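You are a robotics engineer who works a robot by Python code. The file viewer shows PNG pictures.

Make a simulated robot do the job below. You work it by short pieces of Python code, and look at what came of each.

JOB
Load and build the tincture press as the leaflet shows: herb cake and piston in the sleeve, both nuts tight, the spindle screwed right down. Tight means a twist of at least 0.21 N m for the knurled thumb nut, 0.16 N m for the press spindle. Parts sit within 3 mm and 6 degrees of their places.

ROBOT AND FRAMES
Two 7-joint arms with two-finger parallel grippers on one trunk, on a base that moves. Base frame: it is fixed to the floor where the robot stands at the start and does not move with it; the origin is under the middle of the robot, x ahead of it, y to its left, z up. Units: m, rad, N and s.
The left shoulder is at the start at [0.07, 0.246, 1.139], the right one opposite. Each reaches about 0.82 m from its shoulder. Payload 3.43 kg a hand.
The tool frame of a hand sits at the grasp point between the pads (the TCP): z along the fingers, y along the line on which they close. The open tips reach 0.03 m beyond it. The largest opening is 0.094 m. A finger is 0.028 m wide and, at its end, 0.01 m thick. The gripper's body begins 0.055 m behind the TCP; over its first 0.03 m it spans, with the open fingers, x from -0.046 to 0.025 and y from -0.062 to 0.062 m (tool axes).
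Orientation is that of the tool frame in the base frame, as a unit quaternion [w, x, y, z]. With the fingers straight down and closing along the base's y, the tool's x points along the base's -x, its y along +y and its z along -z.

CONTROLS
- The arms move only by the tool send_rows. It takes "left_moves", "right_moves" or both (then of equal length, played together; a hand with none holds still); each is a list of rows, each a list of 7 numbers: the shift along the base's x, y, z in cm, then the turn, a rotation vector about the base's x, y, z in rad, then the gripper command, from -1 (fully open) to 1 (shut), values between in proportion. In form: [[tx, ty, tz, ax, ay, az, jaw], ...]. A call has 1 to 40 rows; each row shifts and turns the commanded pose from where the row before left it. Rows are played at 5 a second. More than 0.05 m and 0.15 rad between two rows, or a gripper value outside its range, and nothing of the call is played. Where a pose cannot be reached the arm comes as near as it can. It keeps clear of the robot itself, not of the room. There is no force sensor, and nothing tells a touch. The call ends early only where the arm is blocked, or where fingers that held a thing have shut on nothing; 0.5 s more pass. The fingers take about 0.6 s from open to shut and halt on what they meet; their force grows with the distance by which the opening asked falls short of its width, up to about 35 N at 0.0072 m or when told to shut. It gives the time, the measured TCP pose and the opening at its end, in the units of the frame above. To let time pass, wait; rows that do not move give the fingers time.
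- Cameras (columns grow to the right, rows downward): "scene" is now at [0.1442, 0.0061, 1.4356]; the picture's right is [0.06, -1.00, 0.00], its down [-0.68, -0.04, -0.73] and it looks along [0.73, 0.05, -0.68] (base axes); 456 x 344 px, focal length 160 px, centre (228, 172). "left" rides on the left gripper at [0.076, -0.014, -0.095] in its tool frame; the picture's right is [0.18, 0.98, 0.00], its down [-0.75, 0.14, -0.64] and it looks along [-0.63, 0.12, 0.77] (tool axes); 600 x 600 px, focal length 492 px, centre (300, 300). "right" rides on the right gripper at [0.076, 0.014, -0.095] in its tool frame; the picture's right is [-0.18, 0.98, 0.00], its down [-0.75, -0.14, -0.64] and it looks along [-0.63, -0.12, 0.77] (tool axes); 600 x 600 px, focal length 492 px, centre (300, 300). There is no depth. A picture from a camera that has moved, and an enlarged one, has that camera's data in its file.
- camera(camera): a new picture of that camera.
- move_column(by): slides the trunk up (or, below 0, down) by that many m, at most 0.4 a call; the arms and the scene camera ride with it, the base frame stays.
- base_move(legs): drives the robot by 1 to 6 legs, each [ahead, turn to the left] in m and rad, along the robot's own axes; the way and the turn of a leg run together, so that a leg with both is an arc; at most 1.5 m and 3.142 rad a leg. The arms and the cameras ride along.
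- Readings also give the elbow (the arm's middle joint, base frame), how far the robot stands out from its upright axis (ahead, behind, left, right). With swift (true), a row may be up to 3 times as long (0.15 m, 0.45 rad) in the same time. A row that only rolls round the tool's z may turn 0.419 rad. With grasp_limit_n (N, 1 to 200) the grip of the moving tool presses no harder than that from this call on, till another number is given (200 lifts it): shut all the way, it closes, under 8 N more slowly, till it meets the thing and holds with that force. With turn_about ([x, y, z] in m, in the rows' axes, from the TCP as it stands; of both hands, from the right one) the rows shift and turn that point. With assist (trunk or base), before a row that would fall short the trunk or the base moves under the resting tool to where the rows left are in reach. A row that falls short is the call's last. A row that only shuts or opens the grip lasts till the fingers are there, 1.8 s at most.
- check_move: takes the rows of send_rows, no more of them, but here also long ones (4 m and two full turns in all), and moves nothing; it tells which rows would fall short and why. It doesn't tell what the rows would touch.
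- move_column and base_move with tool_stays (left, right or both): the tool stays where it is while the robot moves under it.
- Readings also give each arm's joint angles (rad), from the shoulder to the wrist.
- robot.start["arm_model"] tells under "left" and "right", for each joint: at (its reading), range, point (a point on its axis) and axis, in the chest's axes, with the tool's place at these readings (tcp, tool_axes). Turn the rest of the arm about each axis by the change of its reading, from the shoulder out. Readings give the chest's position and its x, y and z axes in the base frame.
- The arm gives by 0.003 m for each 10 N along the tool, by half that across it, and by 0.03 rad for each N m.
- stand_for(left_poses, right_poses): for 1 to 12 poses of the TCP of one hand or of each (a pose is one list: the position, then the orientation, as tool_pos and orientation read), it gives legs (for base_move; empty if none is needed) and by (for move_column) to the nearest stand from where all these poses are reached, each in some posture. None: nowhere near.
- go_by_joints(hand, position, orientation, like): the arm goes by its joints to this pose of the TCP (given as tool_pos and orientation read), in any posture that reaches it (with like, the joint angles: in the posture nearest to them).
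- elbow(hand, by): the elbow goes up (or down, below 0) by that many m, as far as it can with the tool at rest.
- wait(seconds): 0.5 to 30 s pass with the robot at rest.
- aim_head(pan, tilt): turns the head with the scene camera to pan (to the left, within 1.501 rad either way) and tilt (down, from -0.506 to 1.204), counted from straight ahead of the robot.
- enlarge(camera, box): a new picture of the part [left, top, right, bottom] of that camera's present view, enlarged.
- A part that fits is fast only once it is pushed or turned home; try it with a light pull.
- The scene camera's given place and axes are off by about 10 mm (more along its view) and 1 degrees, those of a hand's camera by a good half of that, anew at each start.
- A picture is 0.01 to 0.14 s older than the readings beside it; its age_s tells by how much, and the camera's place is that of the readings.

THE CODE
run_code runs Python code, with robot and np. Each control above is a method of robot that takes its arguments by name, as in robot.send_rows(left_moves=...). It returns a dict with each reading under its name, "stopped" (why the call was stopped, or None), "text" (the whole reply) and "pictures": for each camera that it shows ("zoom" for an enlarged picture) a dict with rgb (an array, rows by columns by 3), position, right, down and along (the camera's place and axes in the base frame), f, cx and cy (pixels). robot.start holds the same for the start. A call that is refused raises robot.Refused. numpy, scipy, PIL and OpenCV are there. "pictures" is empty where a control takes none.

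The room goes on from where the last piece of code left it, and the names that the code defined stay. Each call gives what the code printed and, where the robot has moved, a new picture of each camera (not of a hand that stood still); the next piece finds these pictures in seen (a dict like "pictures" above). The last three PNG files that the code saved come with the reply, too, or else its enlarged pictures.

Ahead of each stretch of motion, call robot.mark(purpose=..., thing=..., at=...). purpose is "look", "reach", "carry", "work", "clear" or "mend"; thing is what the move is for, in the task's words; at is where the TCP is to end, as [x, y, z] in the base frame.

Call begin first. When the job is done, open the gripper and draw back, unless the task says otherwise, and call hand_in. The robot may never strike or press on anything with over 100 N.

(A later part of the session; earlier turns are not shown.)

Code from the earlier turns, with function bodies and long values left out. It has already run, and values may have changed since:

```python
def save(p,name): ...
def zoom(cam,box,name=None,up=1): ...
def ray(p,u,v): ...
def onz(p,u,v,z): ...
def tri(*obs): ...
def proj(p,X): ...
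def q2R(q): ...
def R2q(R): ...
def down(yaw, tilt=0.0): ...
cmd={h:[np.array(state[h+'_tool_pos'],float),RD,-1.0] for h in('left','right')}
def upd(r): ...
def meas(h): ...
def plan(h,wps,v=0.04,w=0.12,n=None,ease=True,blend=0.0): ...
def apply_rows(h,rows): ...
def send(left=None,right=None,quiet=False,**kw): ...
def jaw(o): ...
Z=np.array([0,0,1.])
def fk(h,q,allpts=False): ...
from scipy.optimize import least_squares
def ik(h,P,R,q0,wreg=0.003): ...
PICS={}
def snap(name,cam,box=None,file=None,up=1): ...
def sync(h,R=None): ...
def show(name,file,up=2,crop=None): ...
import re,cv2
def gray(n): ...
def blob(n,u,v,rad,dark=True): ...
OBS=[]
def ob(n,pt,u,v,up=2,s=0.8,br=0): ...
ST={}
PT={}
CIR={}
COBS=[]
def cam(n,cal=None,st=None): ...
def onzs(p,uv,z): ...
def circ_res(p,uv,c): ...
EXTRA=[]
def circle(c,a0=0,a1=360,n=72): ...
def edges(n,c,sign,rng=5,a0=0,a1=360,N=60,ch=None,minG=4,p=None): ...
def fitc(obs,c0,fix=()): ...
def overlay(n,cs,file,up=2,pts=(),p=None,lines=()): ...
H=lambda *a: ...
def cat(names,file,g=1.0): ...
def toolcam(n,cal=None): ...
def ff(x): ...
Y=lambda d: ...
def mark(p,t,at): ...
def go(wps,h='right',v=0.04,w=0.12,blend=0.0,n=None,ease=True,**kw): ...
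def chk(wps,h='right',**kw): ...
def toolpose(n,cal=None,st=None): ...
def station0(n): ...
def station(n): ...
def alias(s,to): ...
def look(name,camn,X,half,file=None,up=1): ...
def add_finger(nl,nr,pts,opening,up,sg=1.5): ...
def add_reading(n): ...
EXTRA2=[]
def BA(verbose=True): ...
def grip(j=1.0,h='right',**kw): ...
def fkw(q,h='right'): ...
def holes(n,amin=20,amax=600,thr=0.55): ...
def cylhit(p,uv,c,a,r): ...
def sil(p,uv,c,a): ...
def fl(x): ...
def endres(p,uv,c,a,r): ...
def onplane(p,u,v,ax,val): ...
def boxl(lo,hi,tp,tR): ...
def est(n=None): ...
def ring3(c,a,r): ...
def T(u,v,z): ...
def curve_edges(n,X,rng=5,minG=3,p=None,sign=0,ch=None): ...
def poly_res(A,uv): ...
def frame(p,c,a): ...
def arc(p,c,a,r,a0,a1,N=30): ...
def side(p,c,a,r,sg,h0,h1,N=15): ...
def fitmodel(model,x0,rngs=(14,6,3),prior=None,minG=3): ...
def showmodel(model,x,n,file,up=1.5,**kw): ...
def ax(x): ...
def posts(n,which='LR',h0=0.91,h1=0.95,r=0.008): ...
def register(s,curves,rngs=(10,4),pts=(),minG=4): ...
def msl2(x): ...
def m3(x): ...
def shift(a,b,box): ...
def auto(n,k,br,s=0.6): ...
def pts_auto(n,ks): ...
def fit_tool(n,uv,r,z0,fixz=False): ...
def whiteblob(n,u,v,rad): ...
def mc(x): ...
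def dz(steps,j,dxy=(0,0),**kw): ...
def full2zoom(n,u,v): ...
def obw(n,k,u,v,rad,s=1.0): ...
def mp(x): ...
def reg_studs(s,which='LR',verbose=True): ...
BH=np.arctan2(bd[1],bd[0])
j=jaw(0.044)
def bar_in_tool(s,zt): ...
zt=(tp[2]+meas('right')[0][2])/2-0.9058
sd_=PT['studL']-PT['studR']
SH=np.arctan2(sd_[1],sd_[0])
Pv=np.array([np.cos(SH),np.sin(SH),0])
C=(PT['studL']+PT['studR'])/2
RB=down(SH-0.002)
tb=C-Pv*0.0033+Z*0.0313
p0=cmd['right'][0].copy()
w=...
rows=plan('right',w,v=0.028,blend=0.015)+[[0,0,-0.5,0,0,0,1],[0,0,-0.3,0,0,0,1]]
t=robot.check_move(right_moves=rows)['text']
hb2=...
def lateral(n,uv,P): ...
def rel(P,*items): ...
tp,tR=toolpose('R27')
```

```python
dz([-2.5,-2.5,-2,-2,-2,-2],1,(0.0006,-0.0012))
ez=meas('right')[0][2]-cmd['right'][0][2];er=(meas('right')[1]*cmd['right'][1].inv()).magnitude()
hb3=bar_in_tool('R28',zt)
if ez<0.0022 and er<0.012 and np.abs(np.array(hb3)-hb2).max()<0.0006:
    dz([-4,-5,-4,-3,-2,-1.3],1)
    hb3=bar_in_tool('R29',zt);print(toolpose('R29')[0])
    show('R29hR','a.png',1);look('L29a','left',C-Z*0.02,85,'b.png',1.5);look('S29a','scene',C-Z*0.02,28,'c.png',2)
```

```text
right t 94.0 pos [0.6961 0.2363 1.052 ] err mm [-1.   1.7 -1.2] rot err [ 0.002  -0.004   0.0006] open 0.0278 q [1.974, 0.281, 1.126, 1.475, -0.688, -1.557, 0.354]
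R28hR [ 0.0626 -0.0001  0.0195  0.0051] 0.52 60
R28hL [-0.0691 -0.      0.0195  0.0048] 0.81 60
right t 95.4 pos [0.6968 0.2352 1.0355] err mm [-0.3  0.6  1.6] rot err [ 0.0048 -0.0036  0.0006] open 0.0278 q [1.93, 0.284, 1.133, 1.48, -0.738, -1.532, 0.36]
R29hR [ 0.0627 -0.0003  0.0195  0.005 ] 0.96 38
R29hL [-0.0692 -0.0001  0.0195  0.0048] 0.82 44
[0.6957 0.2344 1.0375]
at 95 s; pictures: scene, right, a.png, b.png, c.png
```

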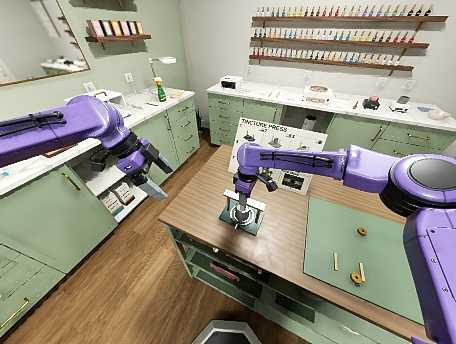

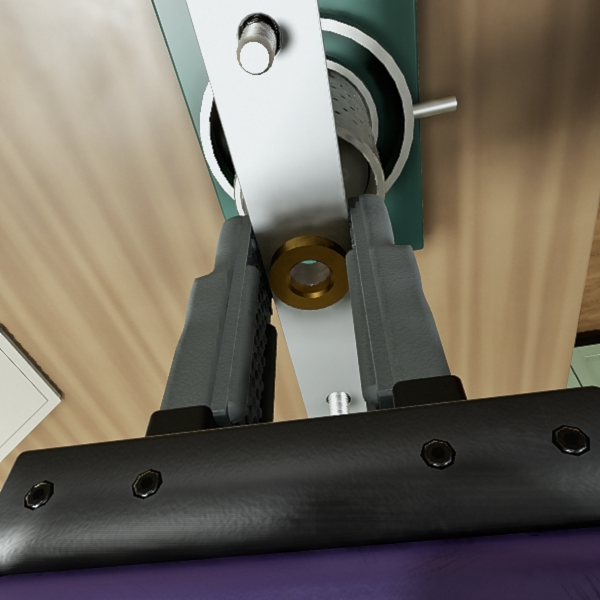

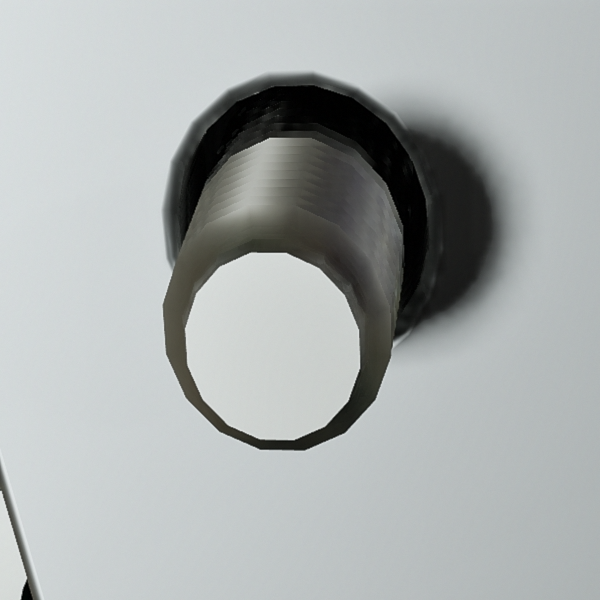

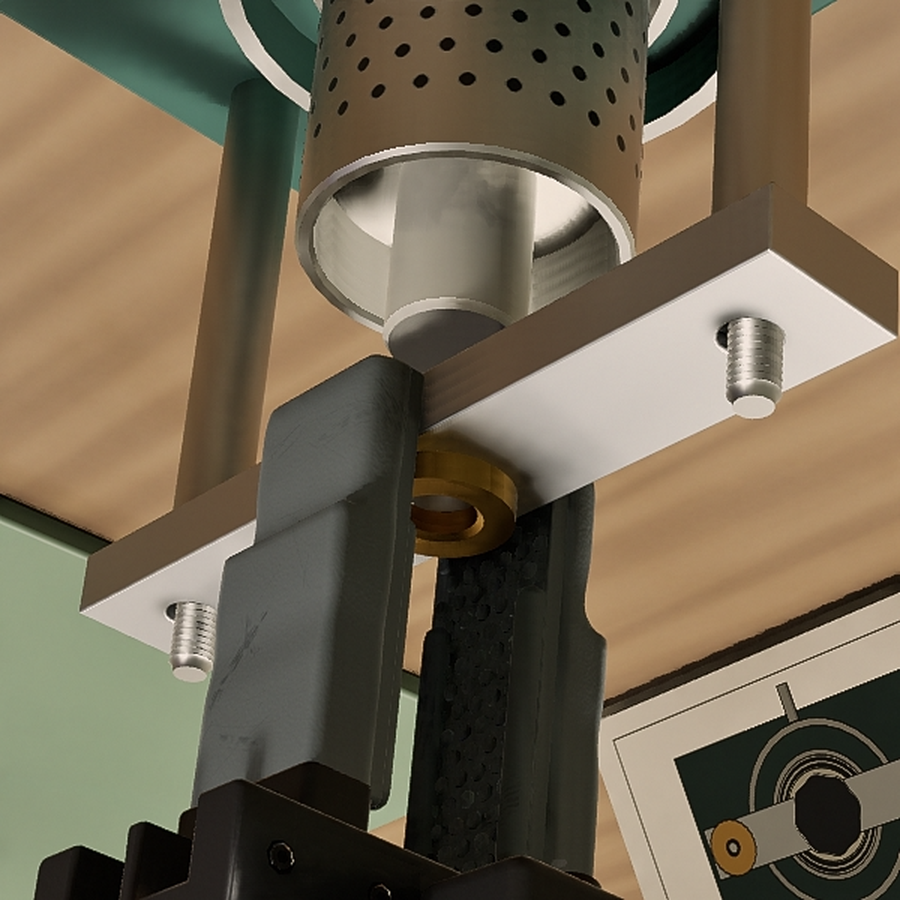

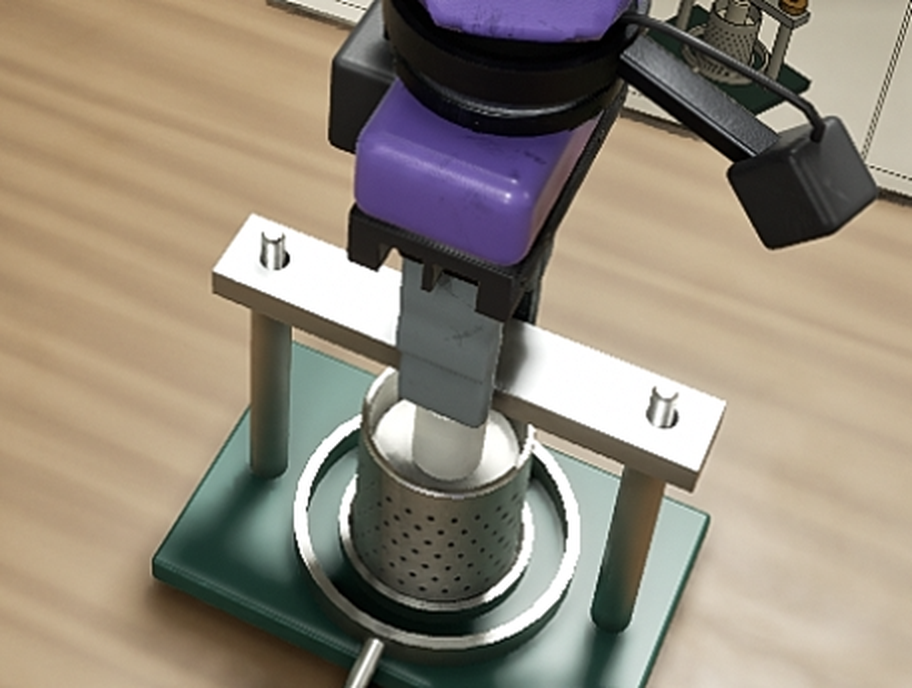

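```python
j=jaw(0.046);p0=cmd['right'][0].copy()
mark('clear','crossbar',p0+Z*0.05)
send(right=[[0,0,0.12,0,0,0,jaw(0.036)],[0,0,0,0,0,0,j]])
gn=np.array([*PT['nutA'][:2],0.9265])
w=[(p0+Z*0.052,RB,j),([0.78,0.09,1.085],Y(140),j),(gn+[-0.012,0.015,0.08],Y(195),j),(gn+Z*0.036,Y(195),j)]
rows=plan('right',w,v=0.035,w=0.14,blend=0.012)+[[0,0,-0.6,0,0,0,j]]
t=robot.check_move(right_moves=rows)['text'];print(len(rows),t)
if t.startswith('every'):
    mark('reach','knurled thumb nut',gn);send(right=rows)
    look('R30a','right',PT['nutA'],60,'a.png',1);print(toolpose('R30')[0])
    look('L30a','left',C-Z*0.02,90,'b.png',2);look('S30a','scene',C-Z*0.04,28,'c.png',2)
```

```text
right t 96.1 pos [0.6965 0.2356 1.0345] err mm [-0.6  1.  -0.6] rot err [ 0.0048 -0.0036  0.0006] open 0.0459 q [1.929, 0.284, 1.131, 1.48, -0.74, -1.529, 0.36]
19 every row is in reach
right t 100.3 pos [ 0.9655 -0.1607  0.9557] err mm [-2.5 -1.2 -0.8] rot err [0.0017 0.0022 0.0011] open 0.0459 q [1.721, 1.375, 1.203, 1.522, -1.045, -1.614, -2.096]
[ 0.9679 -0.1602  0.957 ]
at 100 s; pictures: scene, right, a.png, b.png, c.png
```

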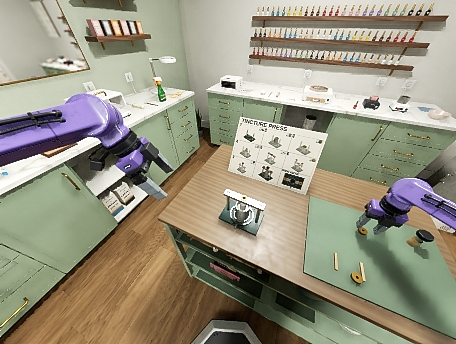

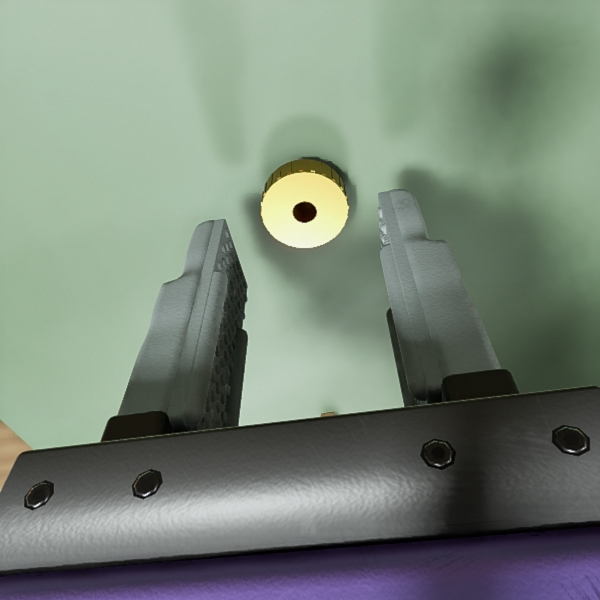

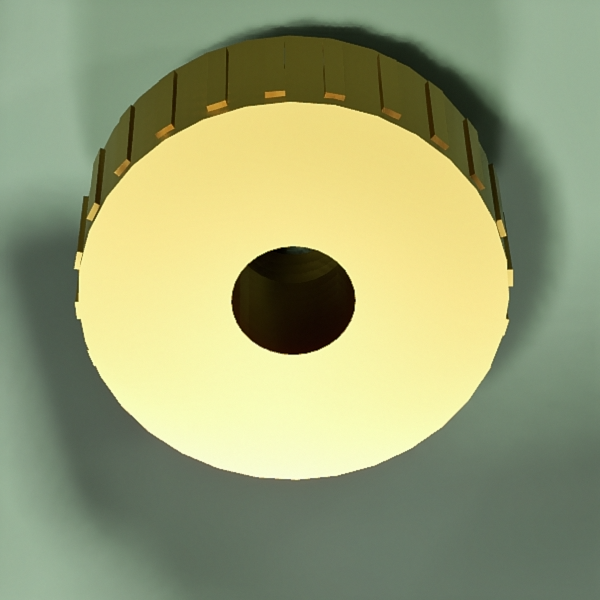

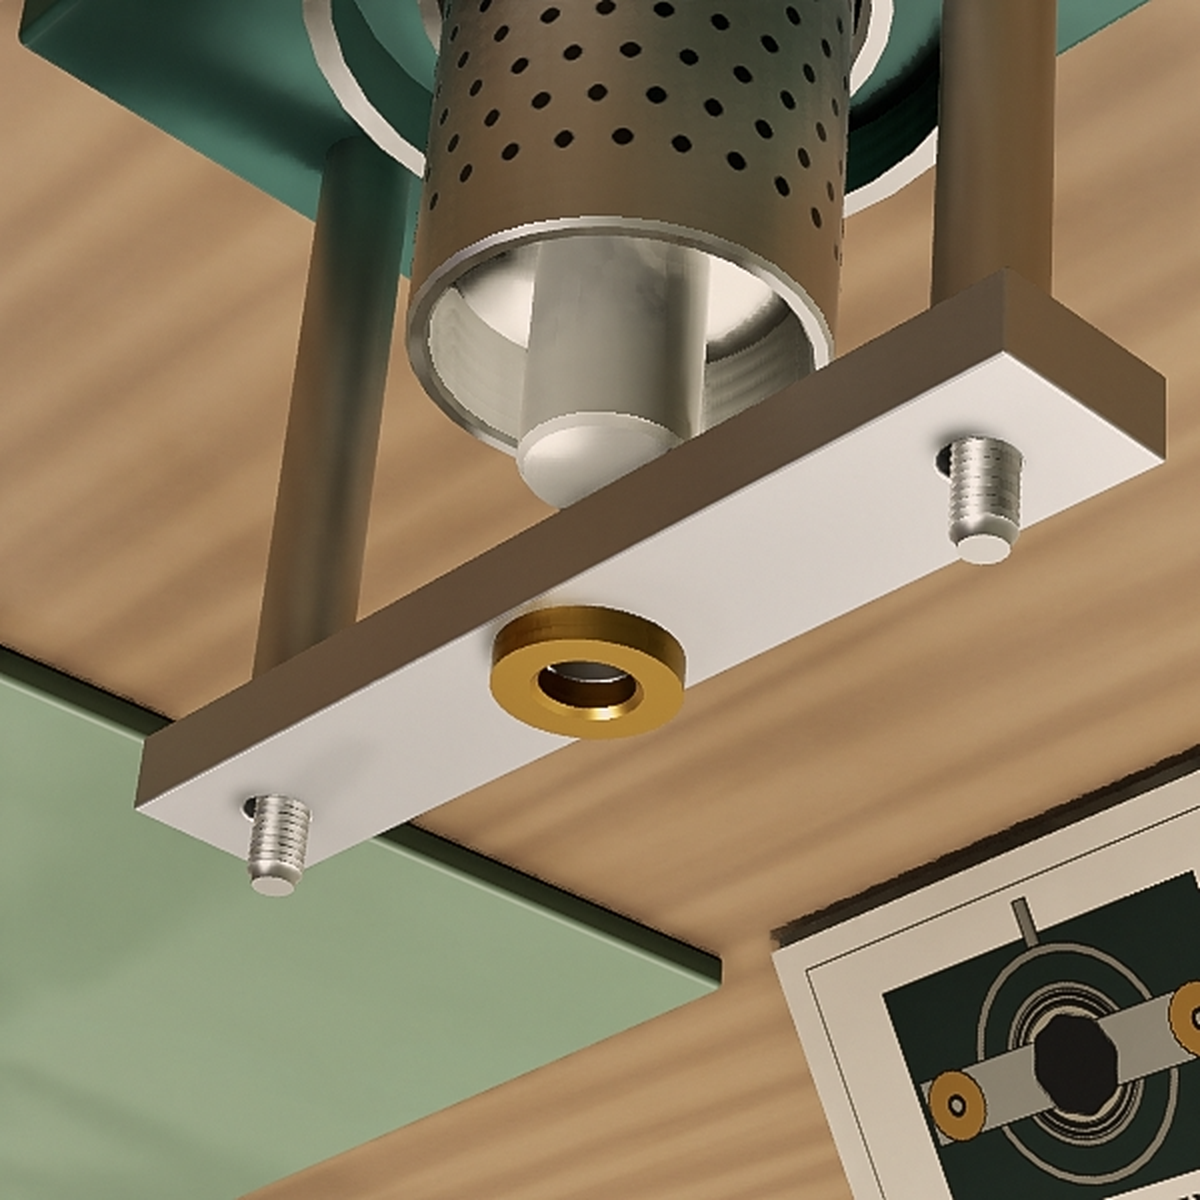

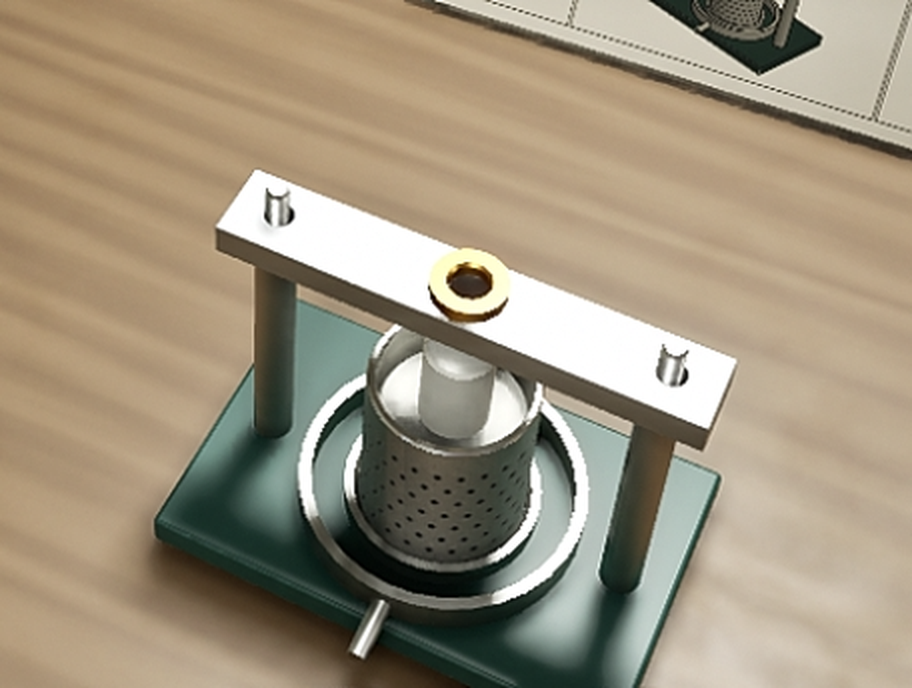

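```python
OBS.append(('R30a','nutA',*blob('R30a',294,310,85),1.5));add_reading('R30')
ob('L30a','studL',983.5,549);ob('L30a','studR',273,886);ob('S30a','studL',278,191.5,s=1.2);ob('S30a','studR',675,349,s=1.5)
COBS.append(('S30a','ringO',edges('S30a',CIR['ringO'],-1,3,a0=-100,a1=100,minG=15),1.2))
for k,a,b in(('cFL',(1005,351),(215,228)),('cBL',(1165,460),(256,170)),('cFR',(134,807),(709,429))):ob('L30a',k,*a);ob('S30a',k,*b)
cb,e=fitc([('L30a',H((491,682),(684,696),(585,639),(600,740),(520,719),(655,662))),('S30a',H((430,281),(509,284),(470,249),(468,315)))],[*C[:2],1.021,0.0135]);print(cb,e);CIR['bush']=cb
COBS.append(('L30a','bush',curve_edges('L30a',arc(cam('L30a'),cb[:3],Z,cb[3],0,360,50),3),0.8));COBS.append(('S30a','bush',curve_edges('S30a',arc(cam('S30a'),cb[:3],Z,cb[3],0,360,50),2),0.8))
EXTRA.append(lambda pt,ci,cal:[(pt['cFL'][2]-pt['cFR'][2])/2e-4,(pt['cFL'][2]-pt['cBL'][2])/2e-4])
BA(['nutA','nutB','studL','studR','cFL','cBL','cFR','bush','fg'])
tp,tR=toolpose('R30');print('tcp',tp,cmd['right'][0],'nut in tool',tR.T@(PT['nutA']-tp))
c1=np.r_[PT['nutA'],0.0155];print(fitc([('R30a',edges('R30a',c1,-1,8))],c1,fix=(2,)),fitc([('R30a',edges('R30a',np.r_[PT['nutA'],0.0044],1,8))],np.r_[PT['nutA'],0.0044],fix=(2,)))
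print('knurl bottom',fitc([('R30a',np.array([(295,36),(205,57),(385,56)]))],c1-[0,0,0.01,0],fix=(0,1,3)))
```

```text
[0.6962 0.2381 1.0217 0.0124] 0.33
cost 142.8 n 2399
S [-9.5  8.   3.4  2.9 13.3 -2.4] +- [0.9 1.1 1.  1.3 1.2 0.7]
L [ 3.  -4.9  9.4  0.6 -4.1 -6.4] +- [0.2 0.6 0.7 0.8 0.7 0.9]
R [ -2.5  -3.5 -13.8 -10.8  -0.4   2.4] +- [0.2 0.6 0.7 0.8 0.9 0.7]
cBL [0.687  0.3205 1.0164] [0.6 0.3 0.9]
cFL [0.6604 0.3132 1.0164] [0.5 0.3 0.9]
cFR [0.7044 0.1552 1.0164] [0.5 0.4 0.9]
nutA [ 0.9679 -0.1595  0.9092] [0.2 0.2 1. ]
nutB [ 0.769  -0.1806  0.9091] [0.3 0.2 1. ]
studL [0.6779 0.3026 1.0288] [0.2 0.2 0.8]
studR [0.7134 0.1753 1.0289] [0.2 0.2 0.8]
bush [0.6957 0.238  1.0218 0.0125] [0.5 0.3 0.9 0.1]
fg [0.0137 0.0476 0.0289 0.    ] [0.1 0.2 1.  1. ]
  bigc L20a sl3 1.85
  bigc R19a sl3 2.3
tcp [ 0.9675 -0.1605  0.9564] [ 0.968  -0.1595  0.9565] nut in tool [ 0.0008 -0.0007  0.0471]
(array([ 0.9679, -0.1594,  0.9092,  0.015 ]), 0.34) (array([ 0.9678, -0.1594,  0.9092,  0.0043]), 0.1)
knurl bottom (array([ 0.9679, -0.1595,  0.9009,  0.0155]), 1.65)
at 100 s; pictures: none, as the robot has not moved
```

```python
dz([-8,-10,-7,-3.5,-1.5],jaw(0.042),(0.0003,0.0007))
grip(1.0)
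def nut_in_tool(s,zt,file=None):
    if s not in PICS:snap(s,'right')
    n=s+'n';snap(n,'right',[237,210,377,350],file,1);p=toolcam(n)
    c=np.array([0,0,zt,0.0043])
    for rg in(30,8,3):
        uv=edges(n,c,1,rg,p=p,minG=3);c,e=fitc([(p,uv)],c,fix=(2,))
    c2=np.array([*c[:3],0.015])
    for rg in(12,4):
        uv2=np.vstack([edges(n,c2,0,rg,p=p,minG=2,a0=a0,a1=a1,N=25).reshape(-1,2) for a0,a1 in((-65,65),(125,235))]);c2,e2=fitc([(p,uv2)],c2,fix=(3,))
    print(n,'hole',(c*1000).round(2),e,len(uv),'rim',(c2*1000).round(2),e2,len(uv2));return c[:3]
snap('R31','right');tp,tR=toolpose('R31');print(tp)
zn=(tp[2]+meas('right')[0][2]+cmd['right'][0][2])/3-0.9092;nt=nut_in_tool('R31',zn,'a.png')
```

```text
right t 101.6 pos [ 0.9691 -0.1575  0.9275] err mm [0.8 1.3 1. ] rot err [0.0017 0.0022 0.0011] open 0.0417 q [1.674, 1.342, 1.169, 1.487, -1.077, -1.513, -2.142]
right t 102.2 pos [ 0.9689 -0.1577  0.9273] err mm [0.6 1.1 0.8] rot err [0.0017 0.0022 0.0011] open 0.029 q [1.674, 1.342, 1.168, 1.489, -1.079, -1.511, -2.142]
[ 0.969  -0.1591  0.9271]
R31n hole [-1.48 -0.03 17.78  4.32] 0.1 60 rim [-1.25 -0.01 17.48 15.  ] 0.2 50
at 102 s; pictures: scene, right, a.png
```

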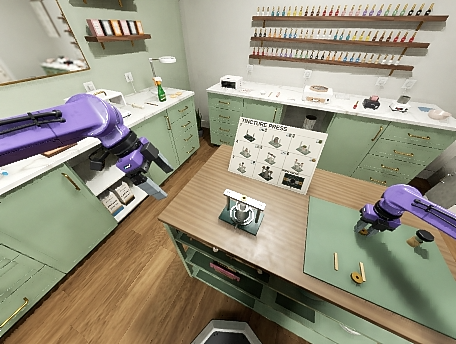

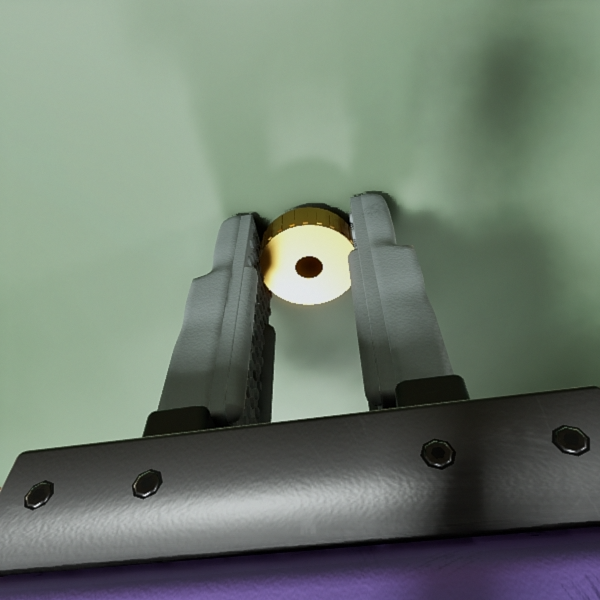

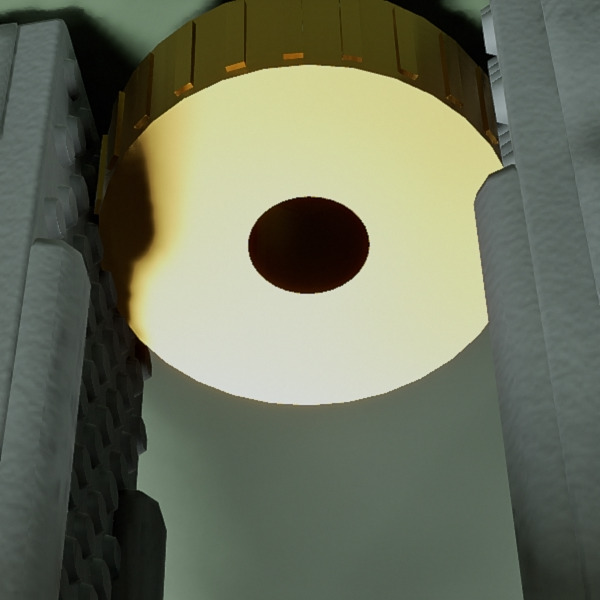

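```python
HN=0.0152;yaw=290;nb=np.array([-0.0014,0,nt[2]+HN])
tn=PT['studL']-Y(yaw).apply(nb);p0=cmd['right'][0].copy()
w=[(p0+Z*0.045,Y(197),1),([0.78,0.06,1.085],Y(245),1),(tn-Pv*0.04+Z*0.03,Y(yaw-4),1),(tn+Z*0.025,Y(yaw),1),(tn+Z*0.013,Y(yaw),1)]
rows=plan('right',w,v=0.03,w=0.13,blend=0.012)+[[0,0,-0.5,0,0,0,1],[0,0,-0.3,0,0,0,1]]
t=robot.check_move(right_moves=rows)['text'];print(len(rows),t)
if t.startswith('every'):
    mark('carry','knurled thumb nut',tn);r=send(right=rows);print([l for l in r['text'].split('\n') if 'allow' in l or 'elbow' in l])
    nt2=nut_in_tool('R32',zn);print(toolpose('R32')[0],cmd['right'][0])
    overlay('R32',[CIR['bush']],'a.png',2,pts=[PT[k] for k in('cFL','cBL','FL')]);look('L32a','left',PT['studL']+Z*0.003,50,'b.png',1.5);look('S32a','scene',PT['studL'],28,'c.png',2)
```

```text
25 every row is in reach
right t 107.7 pos [0.6769 0.3055 1.0669] err mm [-0.5  1.6  0.2] rot err [-0.0051 -0.0038 -0.0037] open 0.029 q [1.674, 0.072, 1.536, 1.112, -0.834, -1.948, -2.693]
['left_elbow: [0.0837, 0.4072, 1.3522]', 'right_elbow: [0.7012, -0.0271, 1.2483]', "right joints allow a turn about the tool's z of: [5.411, -0.698]"]
R32n hole [-1.47 -0.03 17.78  4.35] 0.1 54 rim [-1.47 -0.04 17.8  15.  ] 0.3 48
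[0.676  0.3056 1.0671] [0.6774 0.3039 1.0667]
at 108 s; pictures: scene, right, a.png, b.png, c.png
```

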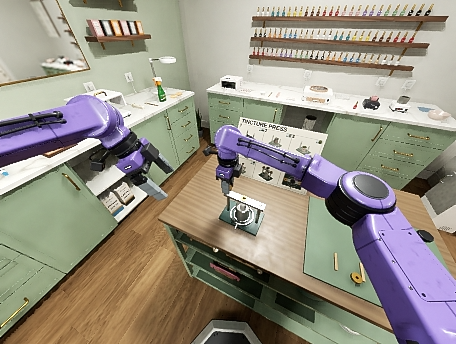

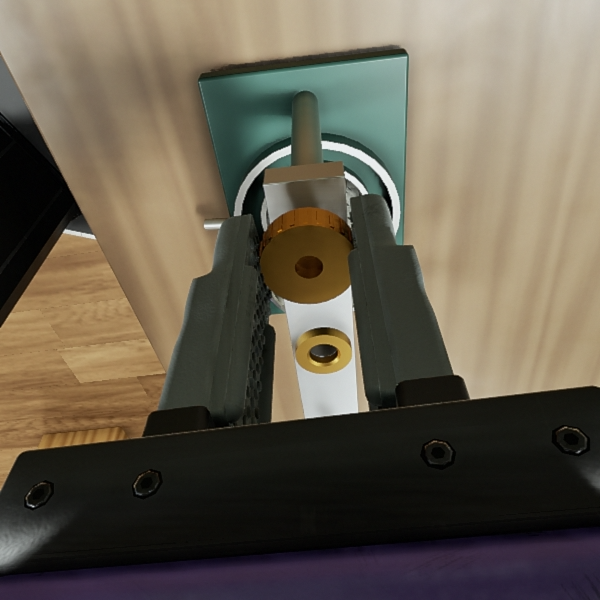

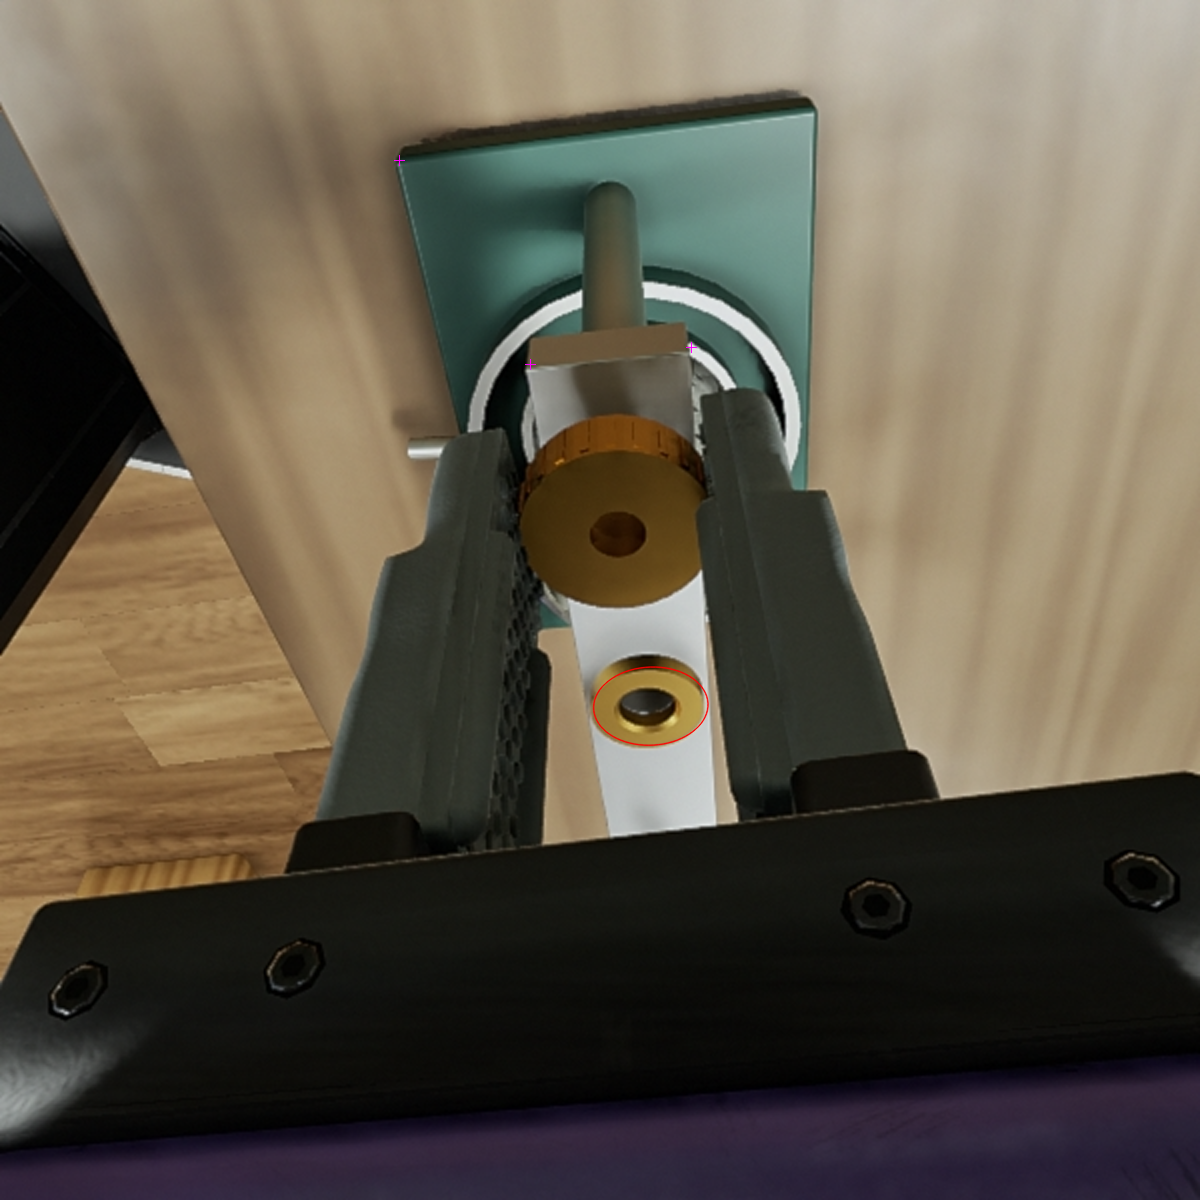

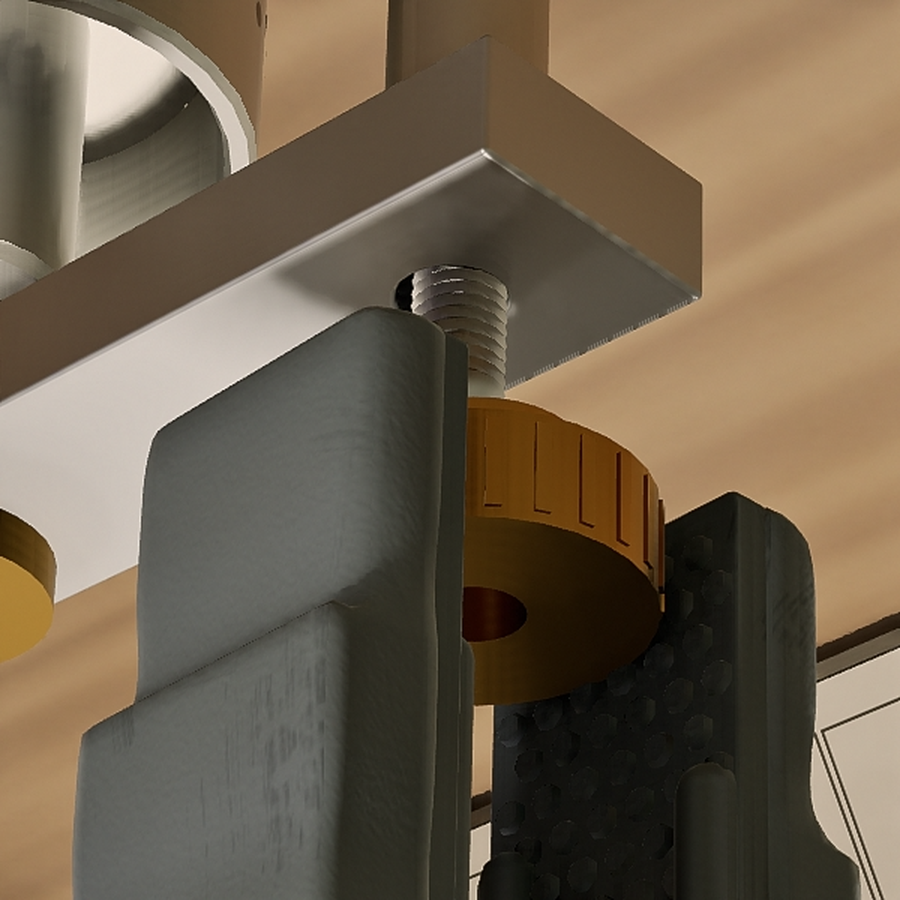

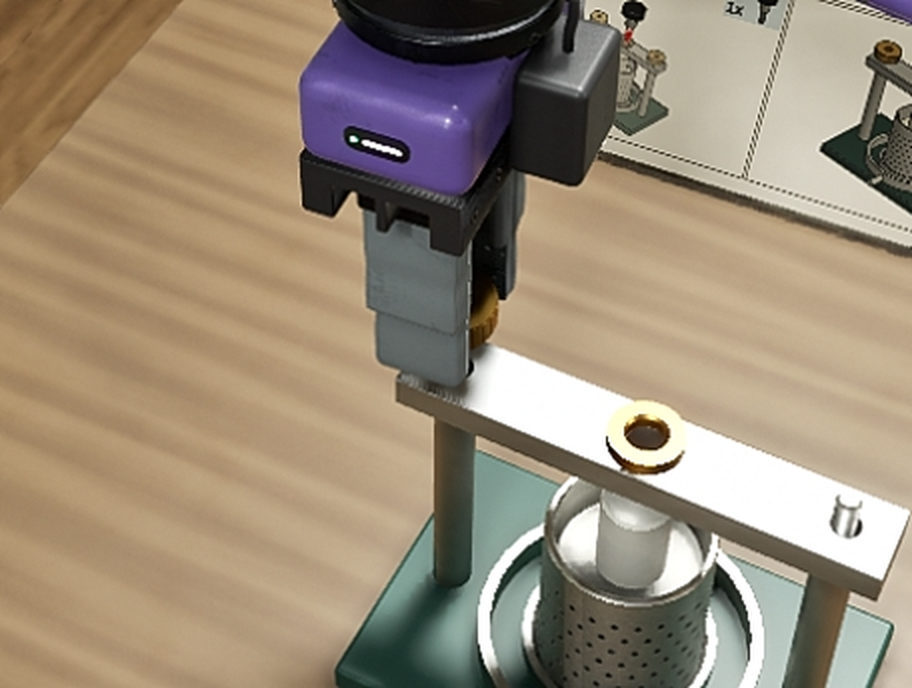

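```python
look('R32a','right',(PT['cFL']+PT['cBL'])/2,55,'a.png',1.5);look('R32b','right',CIR['bush'][:3],50)
def joint(sR,sL,pts,curves,held,rngs=(8,3),minG=2.5):
    """pts: (picture,P,uv,sigma); curves: (picture,polyline) fixed; held(tp,tR)->[(picture,polyline)] or manual points"""
    x=np.zeros(12);stf=lambda x:{sR:x[:6],sL:x[6:]};rd=PICS[sR]['R'][0]
    def base(x):
        st=stf(x);return [(proj(cam(n,st=st),P)-uv)/s for n,P,uv,s in pts]+[x/np.array(([.0007]*3+[.0007]*3)*2),(toolpose(sR,st=st)[0]-rd)/0.001]
    x=least_squares(lambda x:np.concatenate(base(x)),x,x_scale=1e-3).x
    allc=lambda x:curves+held(*toolpose(sR,st=stf(x)))
    for rg in rngs:
        E=[curve_edges(n,X,rg,minG,cam(n,st=stf(x))) for n,X in allc(x)]
        f=lambda x:np.concatenate([poly_res(proj(cam(n,st=stf(x)),X),e)*0.4 for (n,X),e in zip(allc(x),E)]+base(x))
        r=least_squares(f,x,loss='soft_l1',x_scale=1e-3);x=r.x
    ST.update(stf(x));print('joint',(x*1000).round(2),'med',np.median(np.abs(r.fun)).round(2),[len(e) for e in E],'pt res',np.concatenate(base(x)[:len(pts)]).round(1) if pts else '')
    return allc(x)
```

```text
at 108 s; pictures: a.png
```

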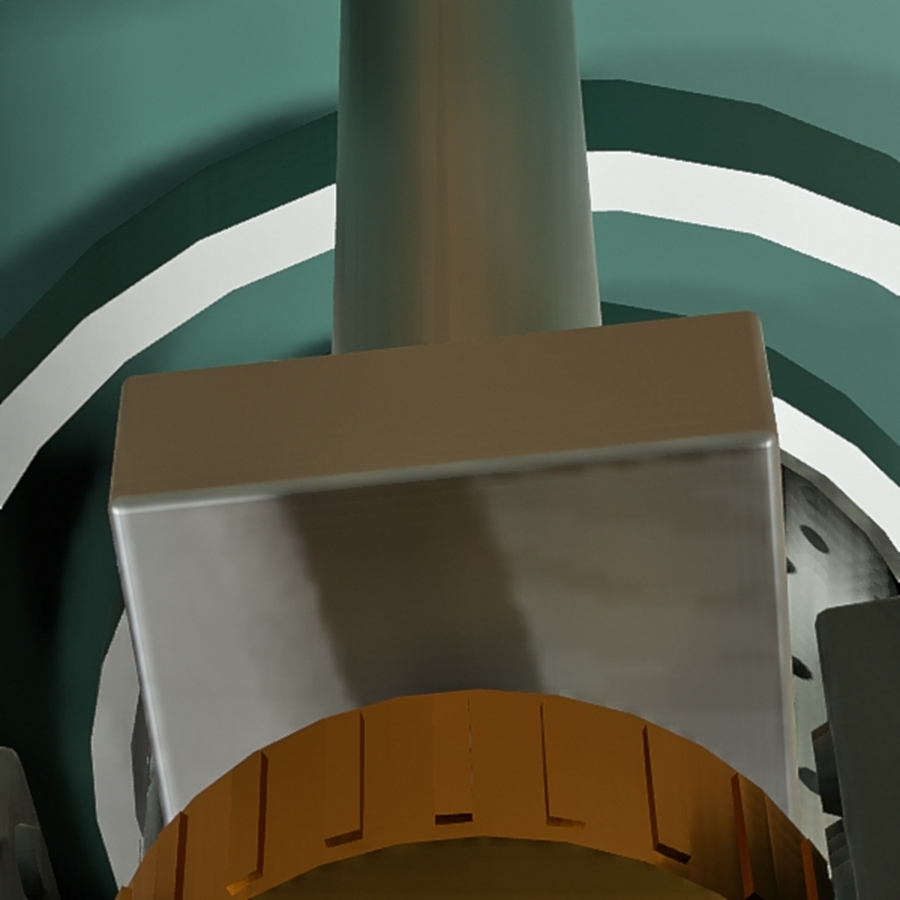

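```python
F=lambda *a:np.array(a,float)/1.5
ob('R32a','cFL',113,508,up=1.5,s=2);ob('R32a','cBL',776,438,up=1.5,s=2);ob('L32a','cFL',484,151,up=1.5,s=1.2);ob('L32a','cBL',701,298,up=1.5,s=1.2)
cb=CIR['bush'].copy()
for rg in(16,5):
    uv=curve_edges('R32b',arc(cam('R32b'),cb[:3],Z,cb[3],80,280,40),rg);cb,e=fitc([('R32b',uv)],cb,fix=(2,3))
COBS.append(('R32b','bush',uv,1.5));add_reading('R32')
uv=edges('R32',CIR['ringO'],-1,4,a0=-80,a1=80,minG=25);COBS.append(('R32','ringO',uv[np.abs(uv[:,0]-307)>20],0.6))
nutL=F((480,517),(560,531),(630,564),(660,610),(622,670),(550,698),(480,705));holeL=F((480,587),(527,615),(480,641))
def e32(pt,ci,cal,st):
    tp,tR=toolpose('R32',cal,st);c=tp+tR@nt2;p=cam('L32a',cal,st);pr=cam('R32a',cal,st)
    s1=[sil(p,uv,pt['studL'],Z) for uv in F((412.5,295),(508.5,299))];s2=[sil(pr,uv,pt['studL'],Z) for uv in F((335.5,220),(593,205))]
    return np.r_[circ_res(p,nutL,np.r_[c,0.015])/2,circ_res(p,holeL,np.r_[c,0.0043])/2,(s1[0]-s1[1])/0.0002,(s2[0]-s2[1])/0.0003]
EXTRA2.append(e32)
BA(['studL','studR','cFL','cBL','cFR','bush'])
tp,tR=toolpose('R32');print('tcp',tp,'- cmd',(tp-cmd['right'][0])*1000,'nut - stud',(tp+tR@nb-PT['studL'])*1000,'axis',tR[:,2])
```

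```text
cost 149.6 n 2525
S [-9.4  8.   3.4  3.  13.4 -2.4] +- [0.8 0.9 0.7 1.3 1.2 0.7]
L [ 2.9 -4.8  9.5  0.4 -4.3 -6. ] +- [0.2 0.3 0.4 0.7 0.7 0.9]
R [ -2.6  -3.4 -14.  -11.2  -0.4   2.4] +- [0.2 0.2 0.3 0.8 0.8 0.7]
cBL [0.6871 0.3202 1.0166] [0.2 0.2 0.3]
cFL [0.6605 0.3129 1.0167] [0.2 0.2 0.3]
cFR [0.7044 0.1551 1.0167] [0.4 0.4 0.3]
studL [0.6779 0.3025 1.029 ] [0.2 0.2 0.3]
studR [0.7134 0.1752 1.0291] [0.2 0.2 0.3]
bush [0.6956 0.2379 1.0222 0.0125] [0.2 0.3 0.3 0.1]
  bigc L20a sl3 1.85
  bigc R19a sl3 2.3
tcp [0.6765 0.3062 1.0669] - cmd [-0.9214  2.3357  0.177 ] nut - stud [-0.8518  2.2762  4.9816] axis [ 0.0039 -0.006  -0.9999]
at 108 s; pictures: none, as the robot has not moved
```

```python
def track(a,b,uv,half=30):
    """where picture point uv of a is in b (same kind of picture, near views)"""
    pa,pb=PICS[a],PICS[b];u,v=int(uv[0]),int(uv[1]);A=gray(a)[max(0,v-half):v+half,max(0,u-half):u+half].astype(np.float32);u0,v0=max(0,u-half),max(0,v-half)
    B=gray(b).astype(np.float32);m=cv2.matchTemplate(B,A,cv2.TM_CCOEFF_NORMED);_,sc,_,(x,y)=cv2.minMaxLoc(m)
    sub=lambda l,c,r:0.5*(l-r)/(l-2*c+r)
    dx=sub(m[y,x-1],m[y,x],m[y,x+1]) if 0<x<m.shape[1]-1 else 0;dy=sub(m[y-1,x],m[y,x],m[y+1,x]) if 0<y<m.shape[0]-1 else 0
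    if sc<0.85:print('weak track',a,b,uv,round(sc,2))
    return np.array([uv[0]-u0+x+dx,uv[1]-v0+y+dy])
dz([-1.5,-1.2],1,(0.0008,-0.0020))
look('R33a','right',(PT['cFL']+PT['cBL'])/2,55);look('R33b','right',CIR['bush'][:3],50);look('L33a','left',PT['studL']+Z*0.003,50)
pts=[('R33a',PT[k],track('R32a','R33a',proj(cam('R32a'),PT[k]),14),2) for k in('cFL','cBL')]+[('R33b',CIR['bush'][:3],track('R32b','R33b',proj(cam('R32b'),CIR['bush'][:3]),150),1.5)]+[('L33a',PT[k],track('L32a','L33a',proj(cam('L32a'),PT[k]),20),0.8) for k in('cFL','cBL')]
def held(tp,tR): return [('L33a',arc(cam('L33a'),tp+tR@nt2,-tR[:,2],0.015,-170,-100))]
cs=joint('R33','L33',pts,[],held,rngs=(8,3))
tp,tR=toolpose('R33');print('tcp',tp,'- cmd',(tp-cmd['right'][0])*1000,'nut - stud',(tp+tR@nb-PT['studL'])*1000,'axis',tR[:,2])
overlay('L33a',[np.r_[tp+tR@nt2,0.015],np.r_[tp+tR@nt2,0.0043]],'a.png',1.5,lines=[X for n,X in cs])
```

```text
right t 108.5 pos [0.6777 0.3039 1.0637] err mm [-0.5  2.  -0.3] rot err [-0.0051 -0.0038 -0.0053] open 0.029 q [1.67, 0.08, 1.534, 1.124, -0.84, -1.943, -2.695]
joint [-0.08  0.98  0.19 -0.    0.06  0.4  -0.04 -0.28 -0.06 -0.04  0.02 -0.1 ] med 0.09 [17] pt res [-0.2  0.9 -1.1 -2.8  1.   0.2  0.2  0.1 -0.1  0. ]
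tcp [0.6775 0.3042 1.0646] - cmd [-0.6285  2.3165  0.6066] nut - stud [0.2309 0.3164 2.7058] axis [ 0.0037 -0.0041 -1.    ]
at 109 s; pictures: scene, a.png
```

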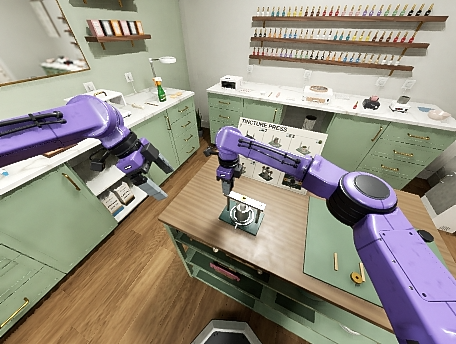

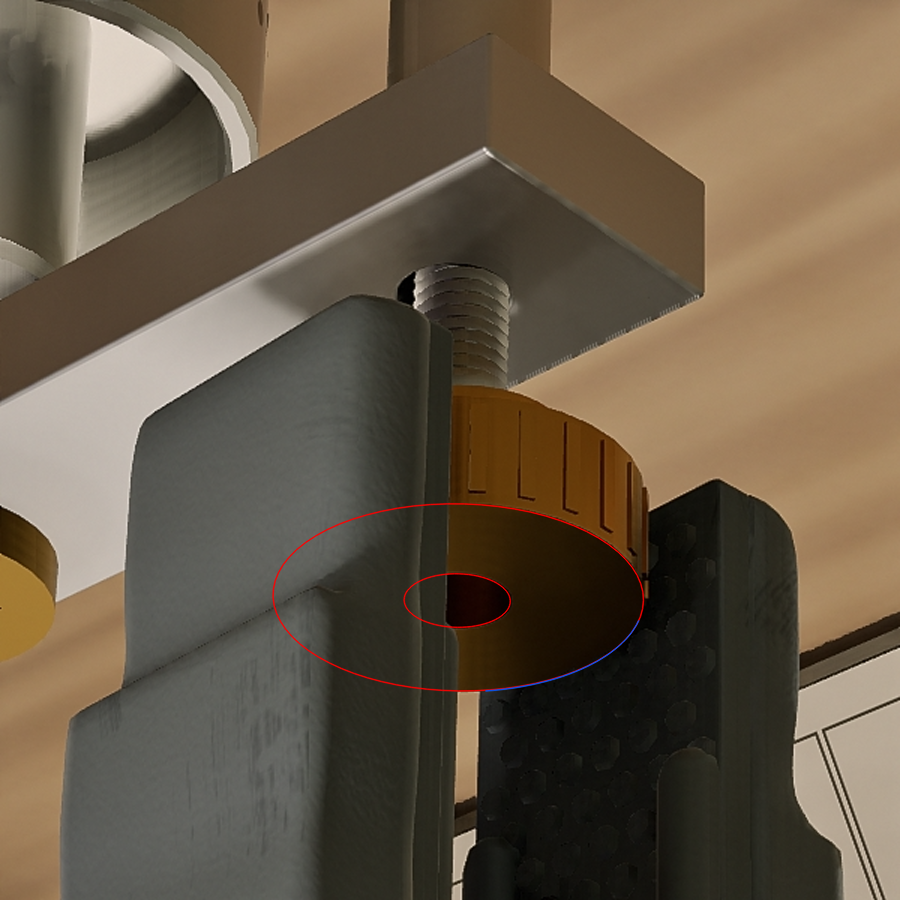

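```python
def measL(i,file='a.png'):
    sR,sL='R%d'%i,'L%d'%i
    look(sR+'a','right',(PT['cFL']+PT['cBL'])/2,55);look(sR+'b','right',CIR['bush'][:3],50);look(sL+'a','left',PT['studL']+Z*0.003,50)
    ntt=nut_in_tool(sR,zn)
    pts=[(sR+'a',PT[k],track('R32a',sR+'a',proj(cam('R32a'),PT[k]),14),3) for k in('cFL',)]+[(sR+'b',CIR['bush'][:3],track('R32b',sR+'b',proj(cam('R32b'),CIR['bush'][:3]),150),1.5)]+[(sL+'a',PT[k],track('L32a',sL+'a',proj(cam('L32a'),PT[k]),20),0.8) for k in('cFL','cBL')]
    pts=[p for p in pts if np.linalg.norm(proj(cam(p[0]),p[1])-p[2])<35]
    cs=joint(sR,sL,pts,[],lambda tp,tR:[(sL+'a',arc(cam(sL+'a'),tp+tR@ntt,-tR[:,2],0.015,-170,-100))],rngs=(8,3))
    tp,tR=toolpose(sR);print('tcp',tp,'- cmd',(tp-cmd['right'][0])*1000,'nut - stud',(tp+tR@(ntt+[0,0,HN])-PT['studL'])*1000,'axis',tR[:,2])
    overlay(sL+'a',[np.r_[tp+tR@ntt,0.015]],file,1.5)
dz([-1.5,-1.2,-1.1,-1.1,-1.1,-1],1,(-0.0002,-0.0002))
measL(34)
```

```text
right t 110.1 pos [0.6772 0.3044 1.0558] err mm [-0.8  2.7 -1.2] rot err [-0.0079 -0.0043 -0.0037] open 0.029 q [1.658, 0.08, 1.527, 1.126, -0.855, -1.925, -2.702]
R34n hole [-1.59 -0.08 17.78  4.35] 0.1 60 rim [-1.46 -0.06 17.63 15.  ] 0.26 47
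weak track L32a L34a [322.6131 100.4788] 0.66
joint [-0.87  1.38 -0.05  0.05  0.08 -0.12 -0.11 -0.31  0.04 -0.04 -0.   -0.1 ] med 0.17 [28] pt res [-0.2  0.1  0.2  0. ]
tcp [0.6771 0.3043 1.0568] - cmd [-0.8289  2.6277 -0.2489] nut - stud [-0.2029  0.1416 -5.1431] axis [ 0.0029 -0.0067 -1.    ]
at 110 s; pictures: scene, right, a.png
```

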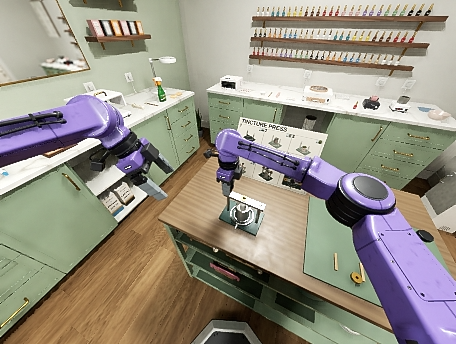

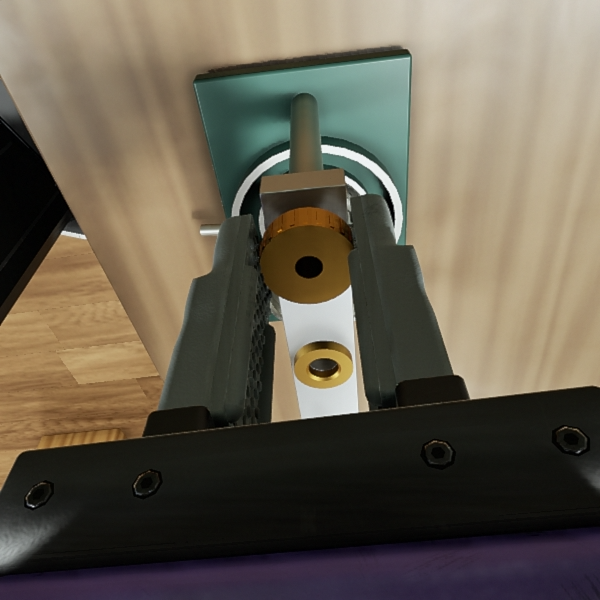

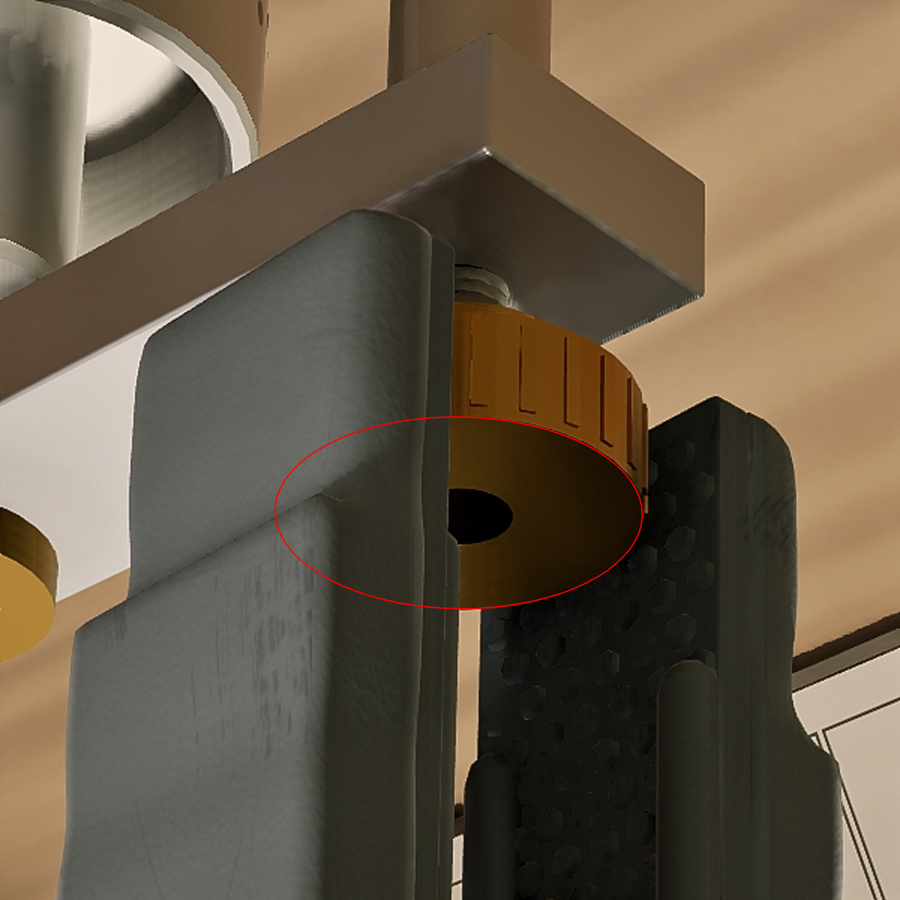

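```python
dz([-1.2,-1.2,-1.1,-1],1)
measL(35)
```

```text
right t 111.0 pos [0.6769 0.3029 1.0547] err mm [-1.1  1.2  2.2] rot err [-0.0062 -0.0054 -0.0037] open 0.029 q [1.656, 0.079, 1.524, 1.126, -0.859, -1.92, -2.704]
R35n hole [-1.53 -0.06 17.78  4.34] 0.1 60 rim [-1.73 -0.1  18.08 15.  ] 0.31 47
weak track L32a L35a [322.6131 100.4788] 0.62
joint [-0.41  0.72  0.88 -0.    0.04 -0.1  -0.08 -0.2   0.01 -0.01 -0.   -0.07] med 0.19 [29] pt res [-0.2  0.1  0.3  0.1]
tcp [0.6771 0.3039 1.0547] - cmd [-0.9103  2.1725  2.1907] nut - stud [-0.2423 -0.2121 -7.2084] axis [ 0.0043 -0.0053 -1.0001]
at 111 s; pictures: scene, a.png
```

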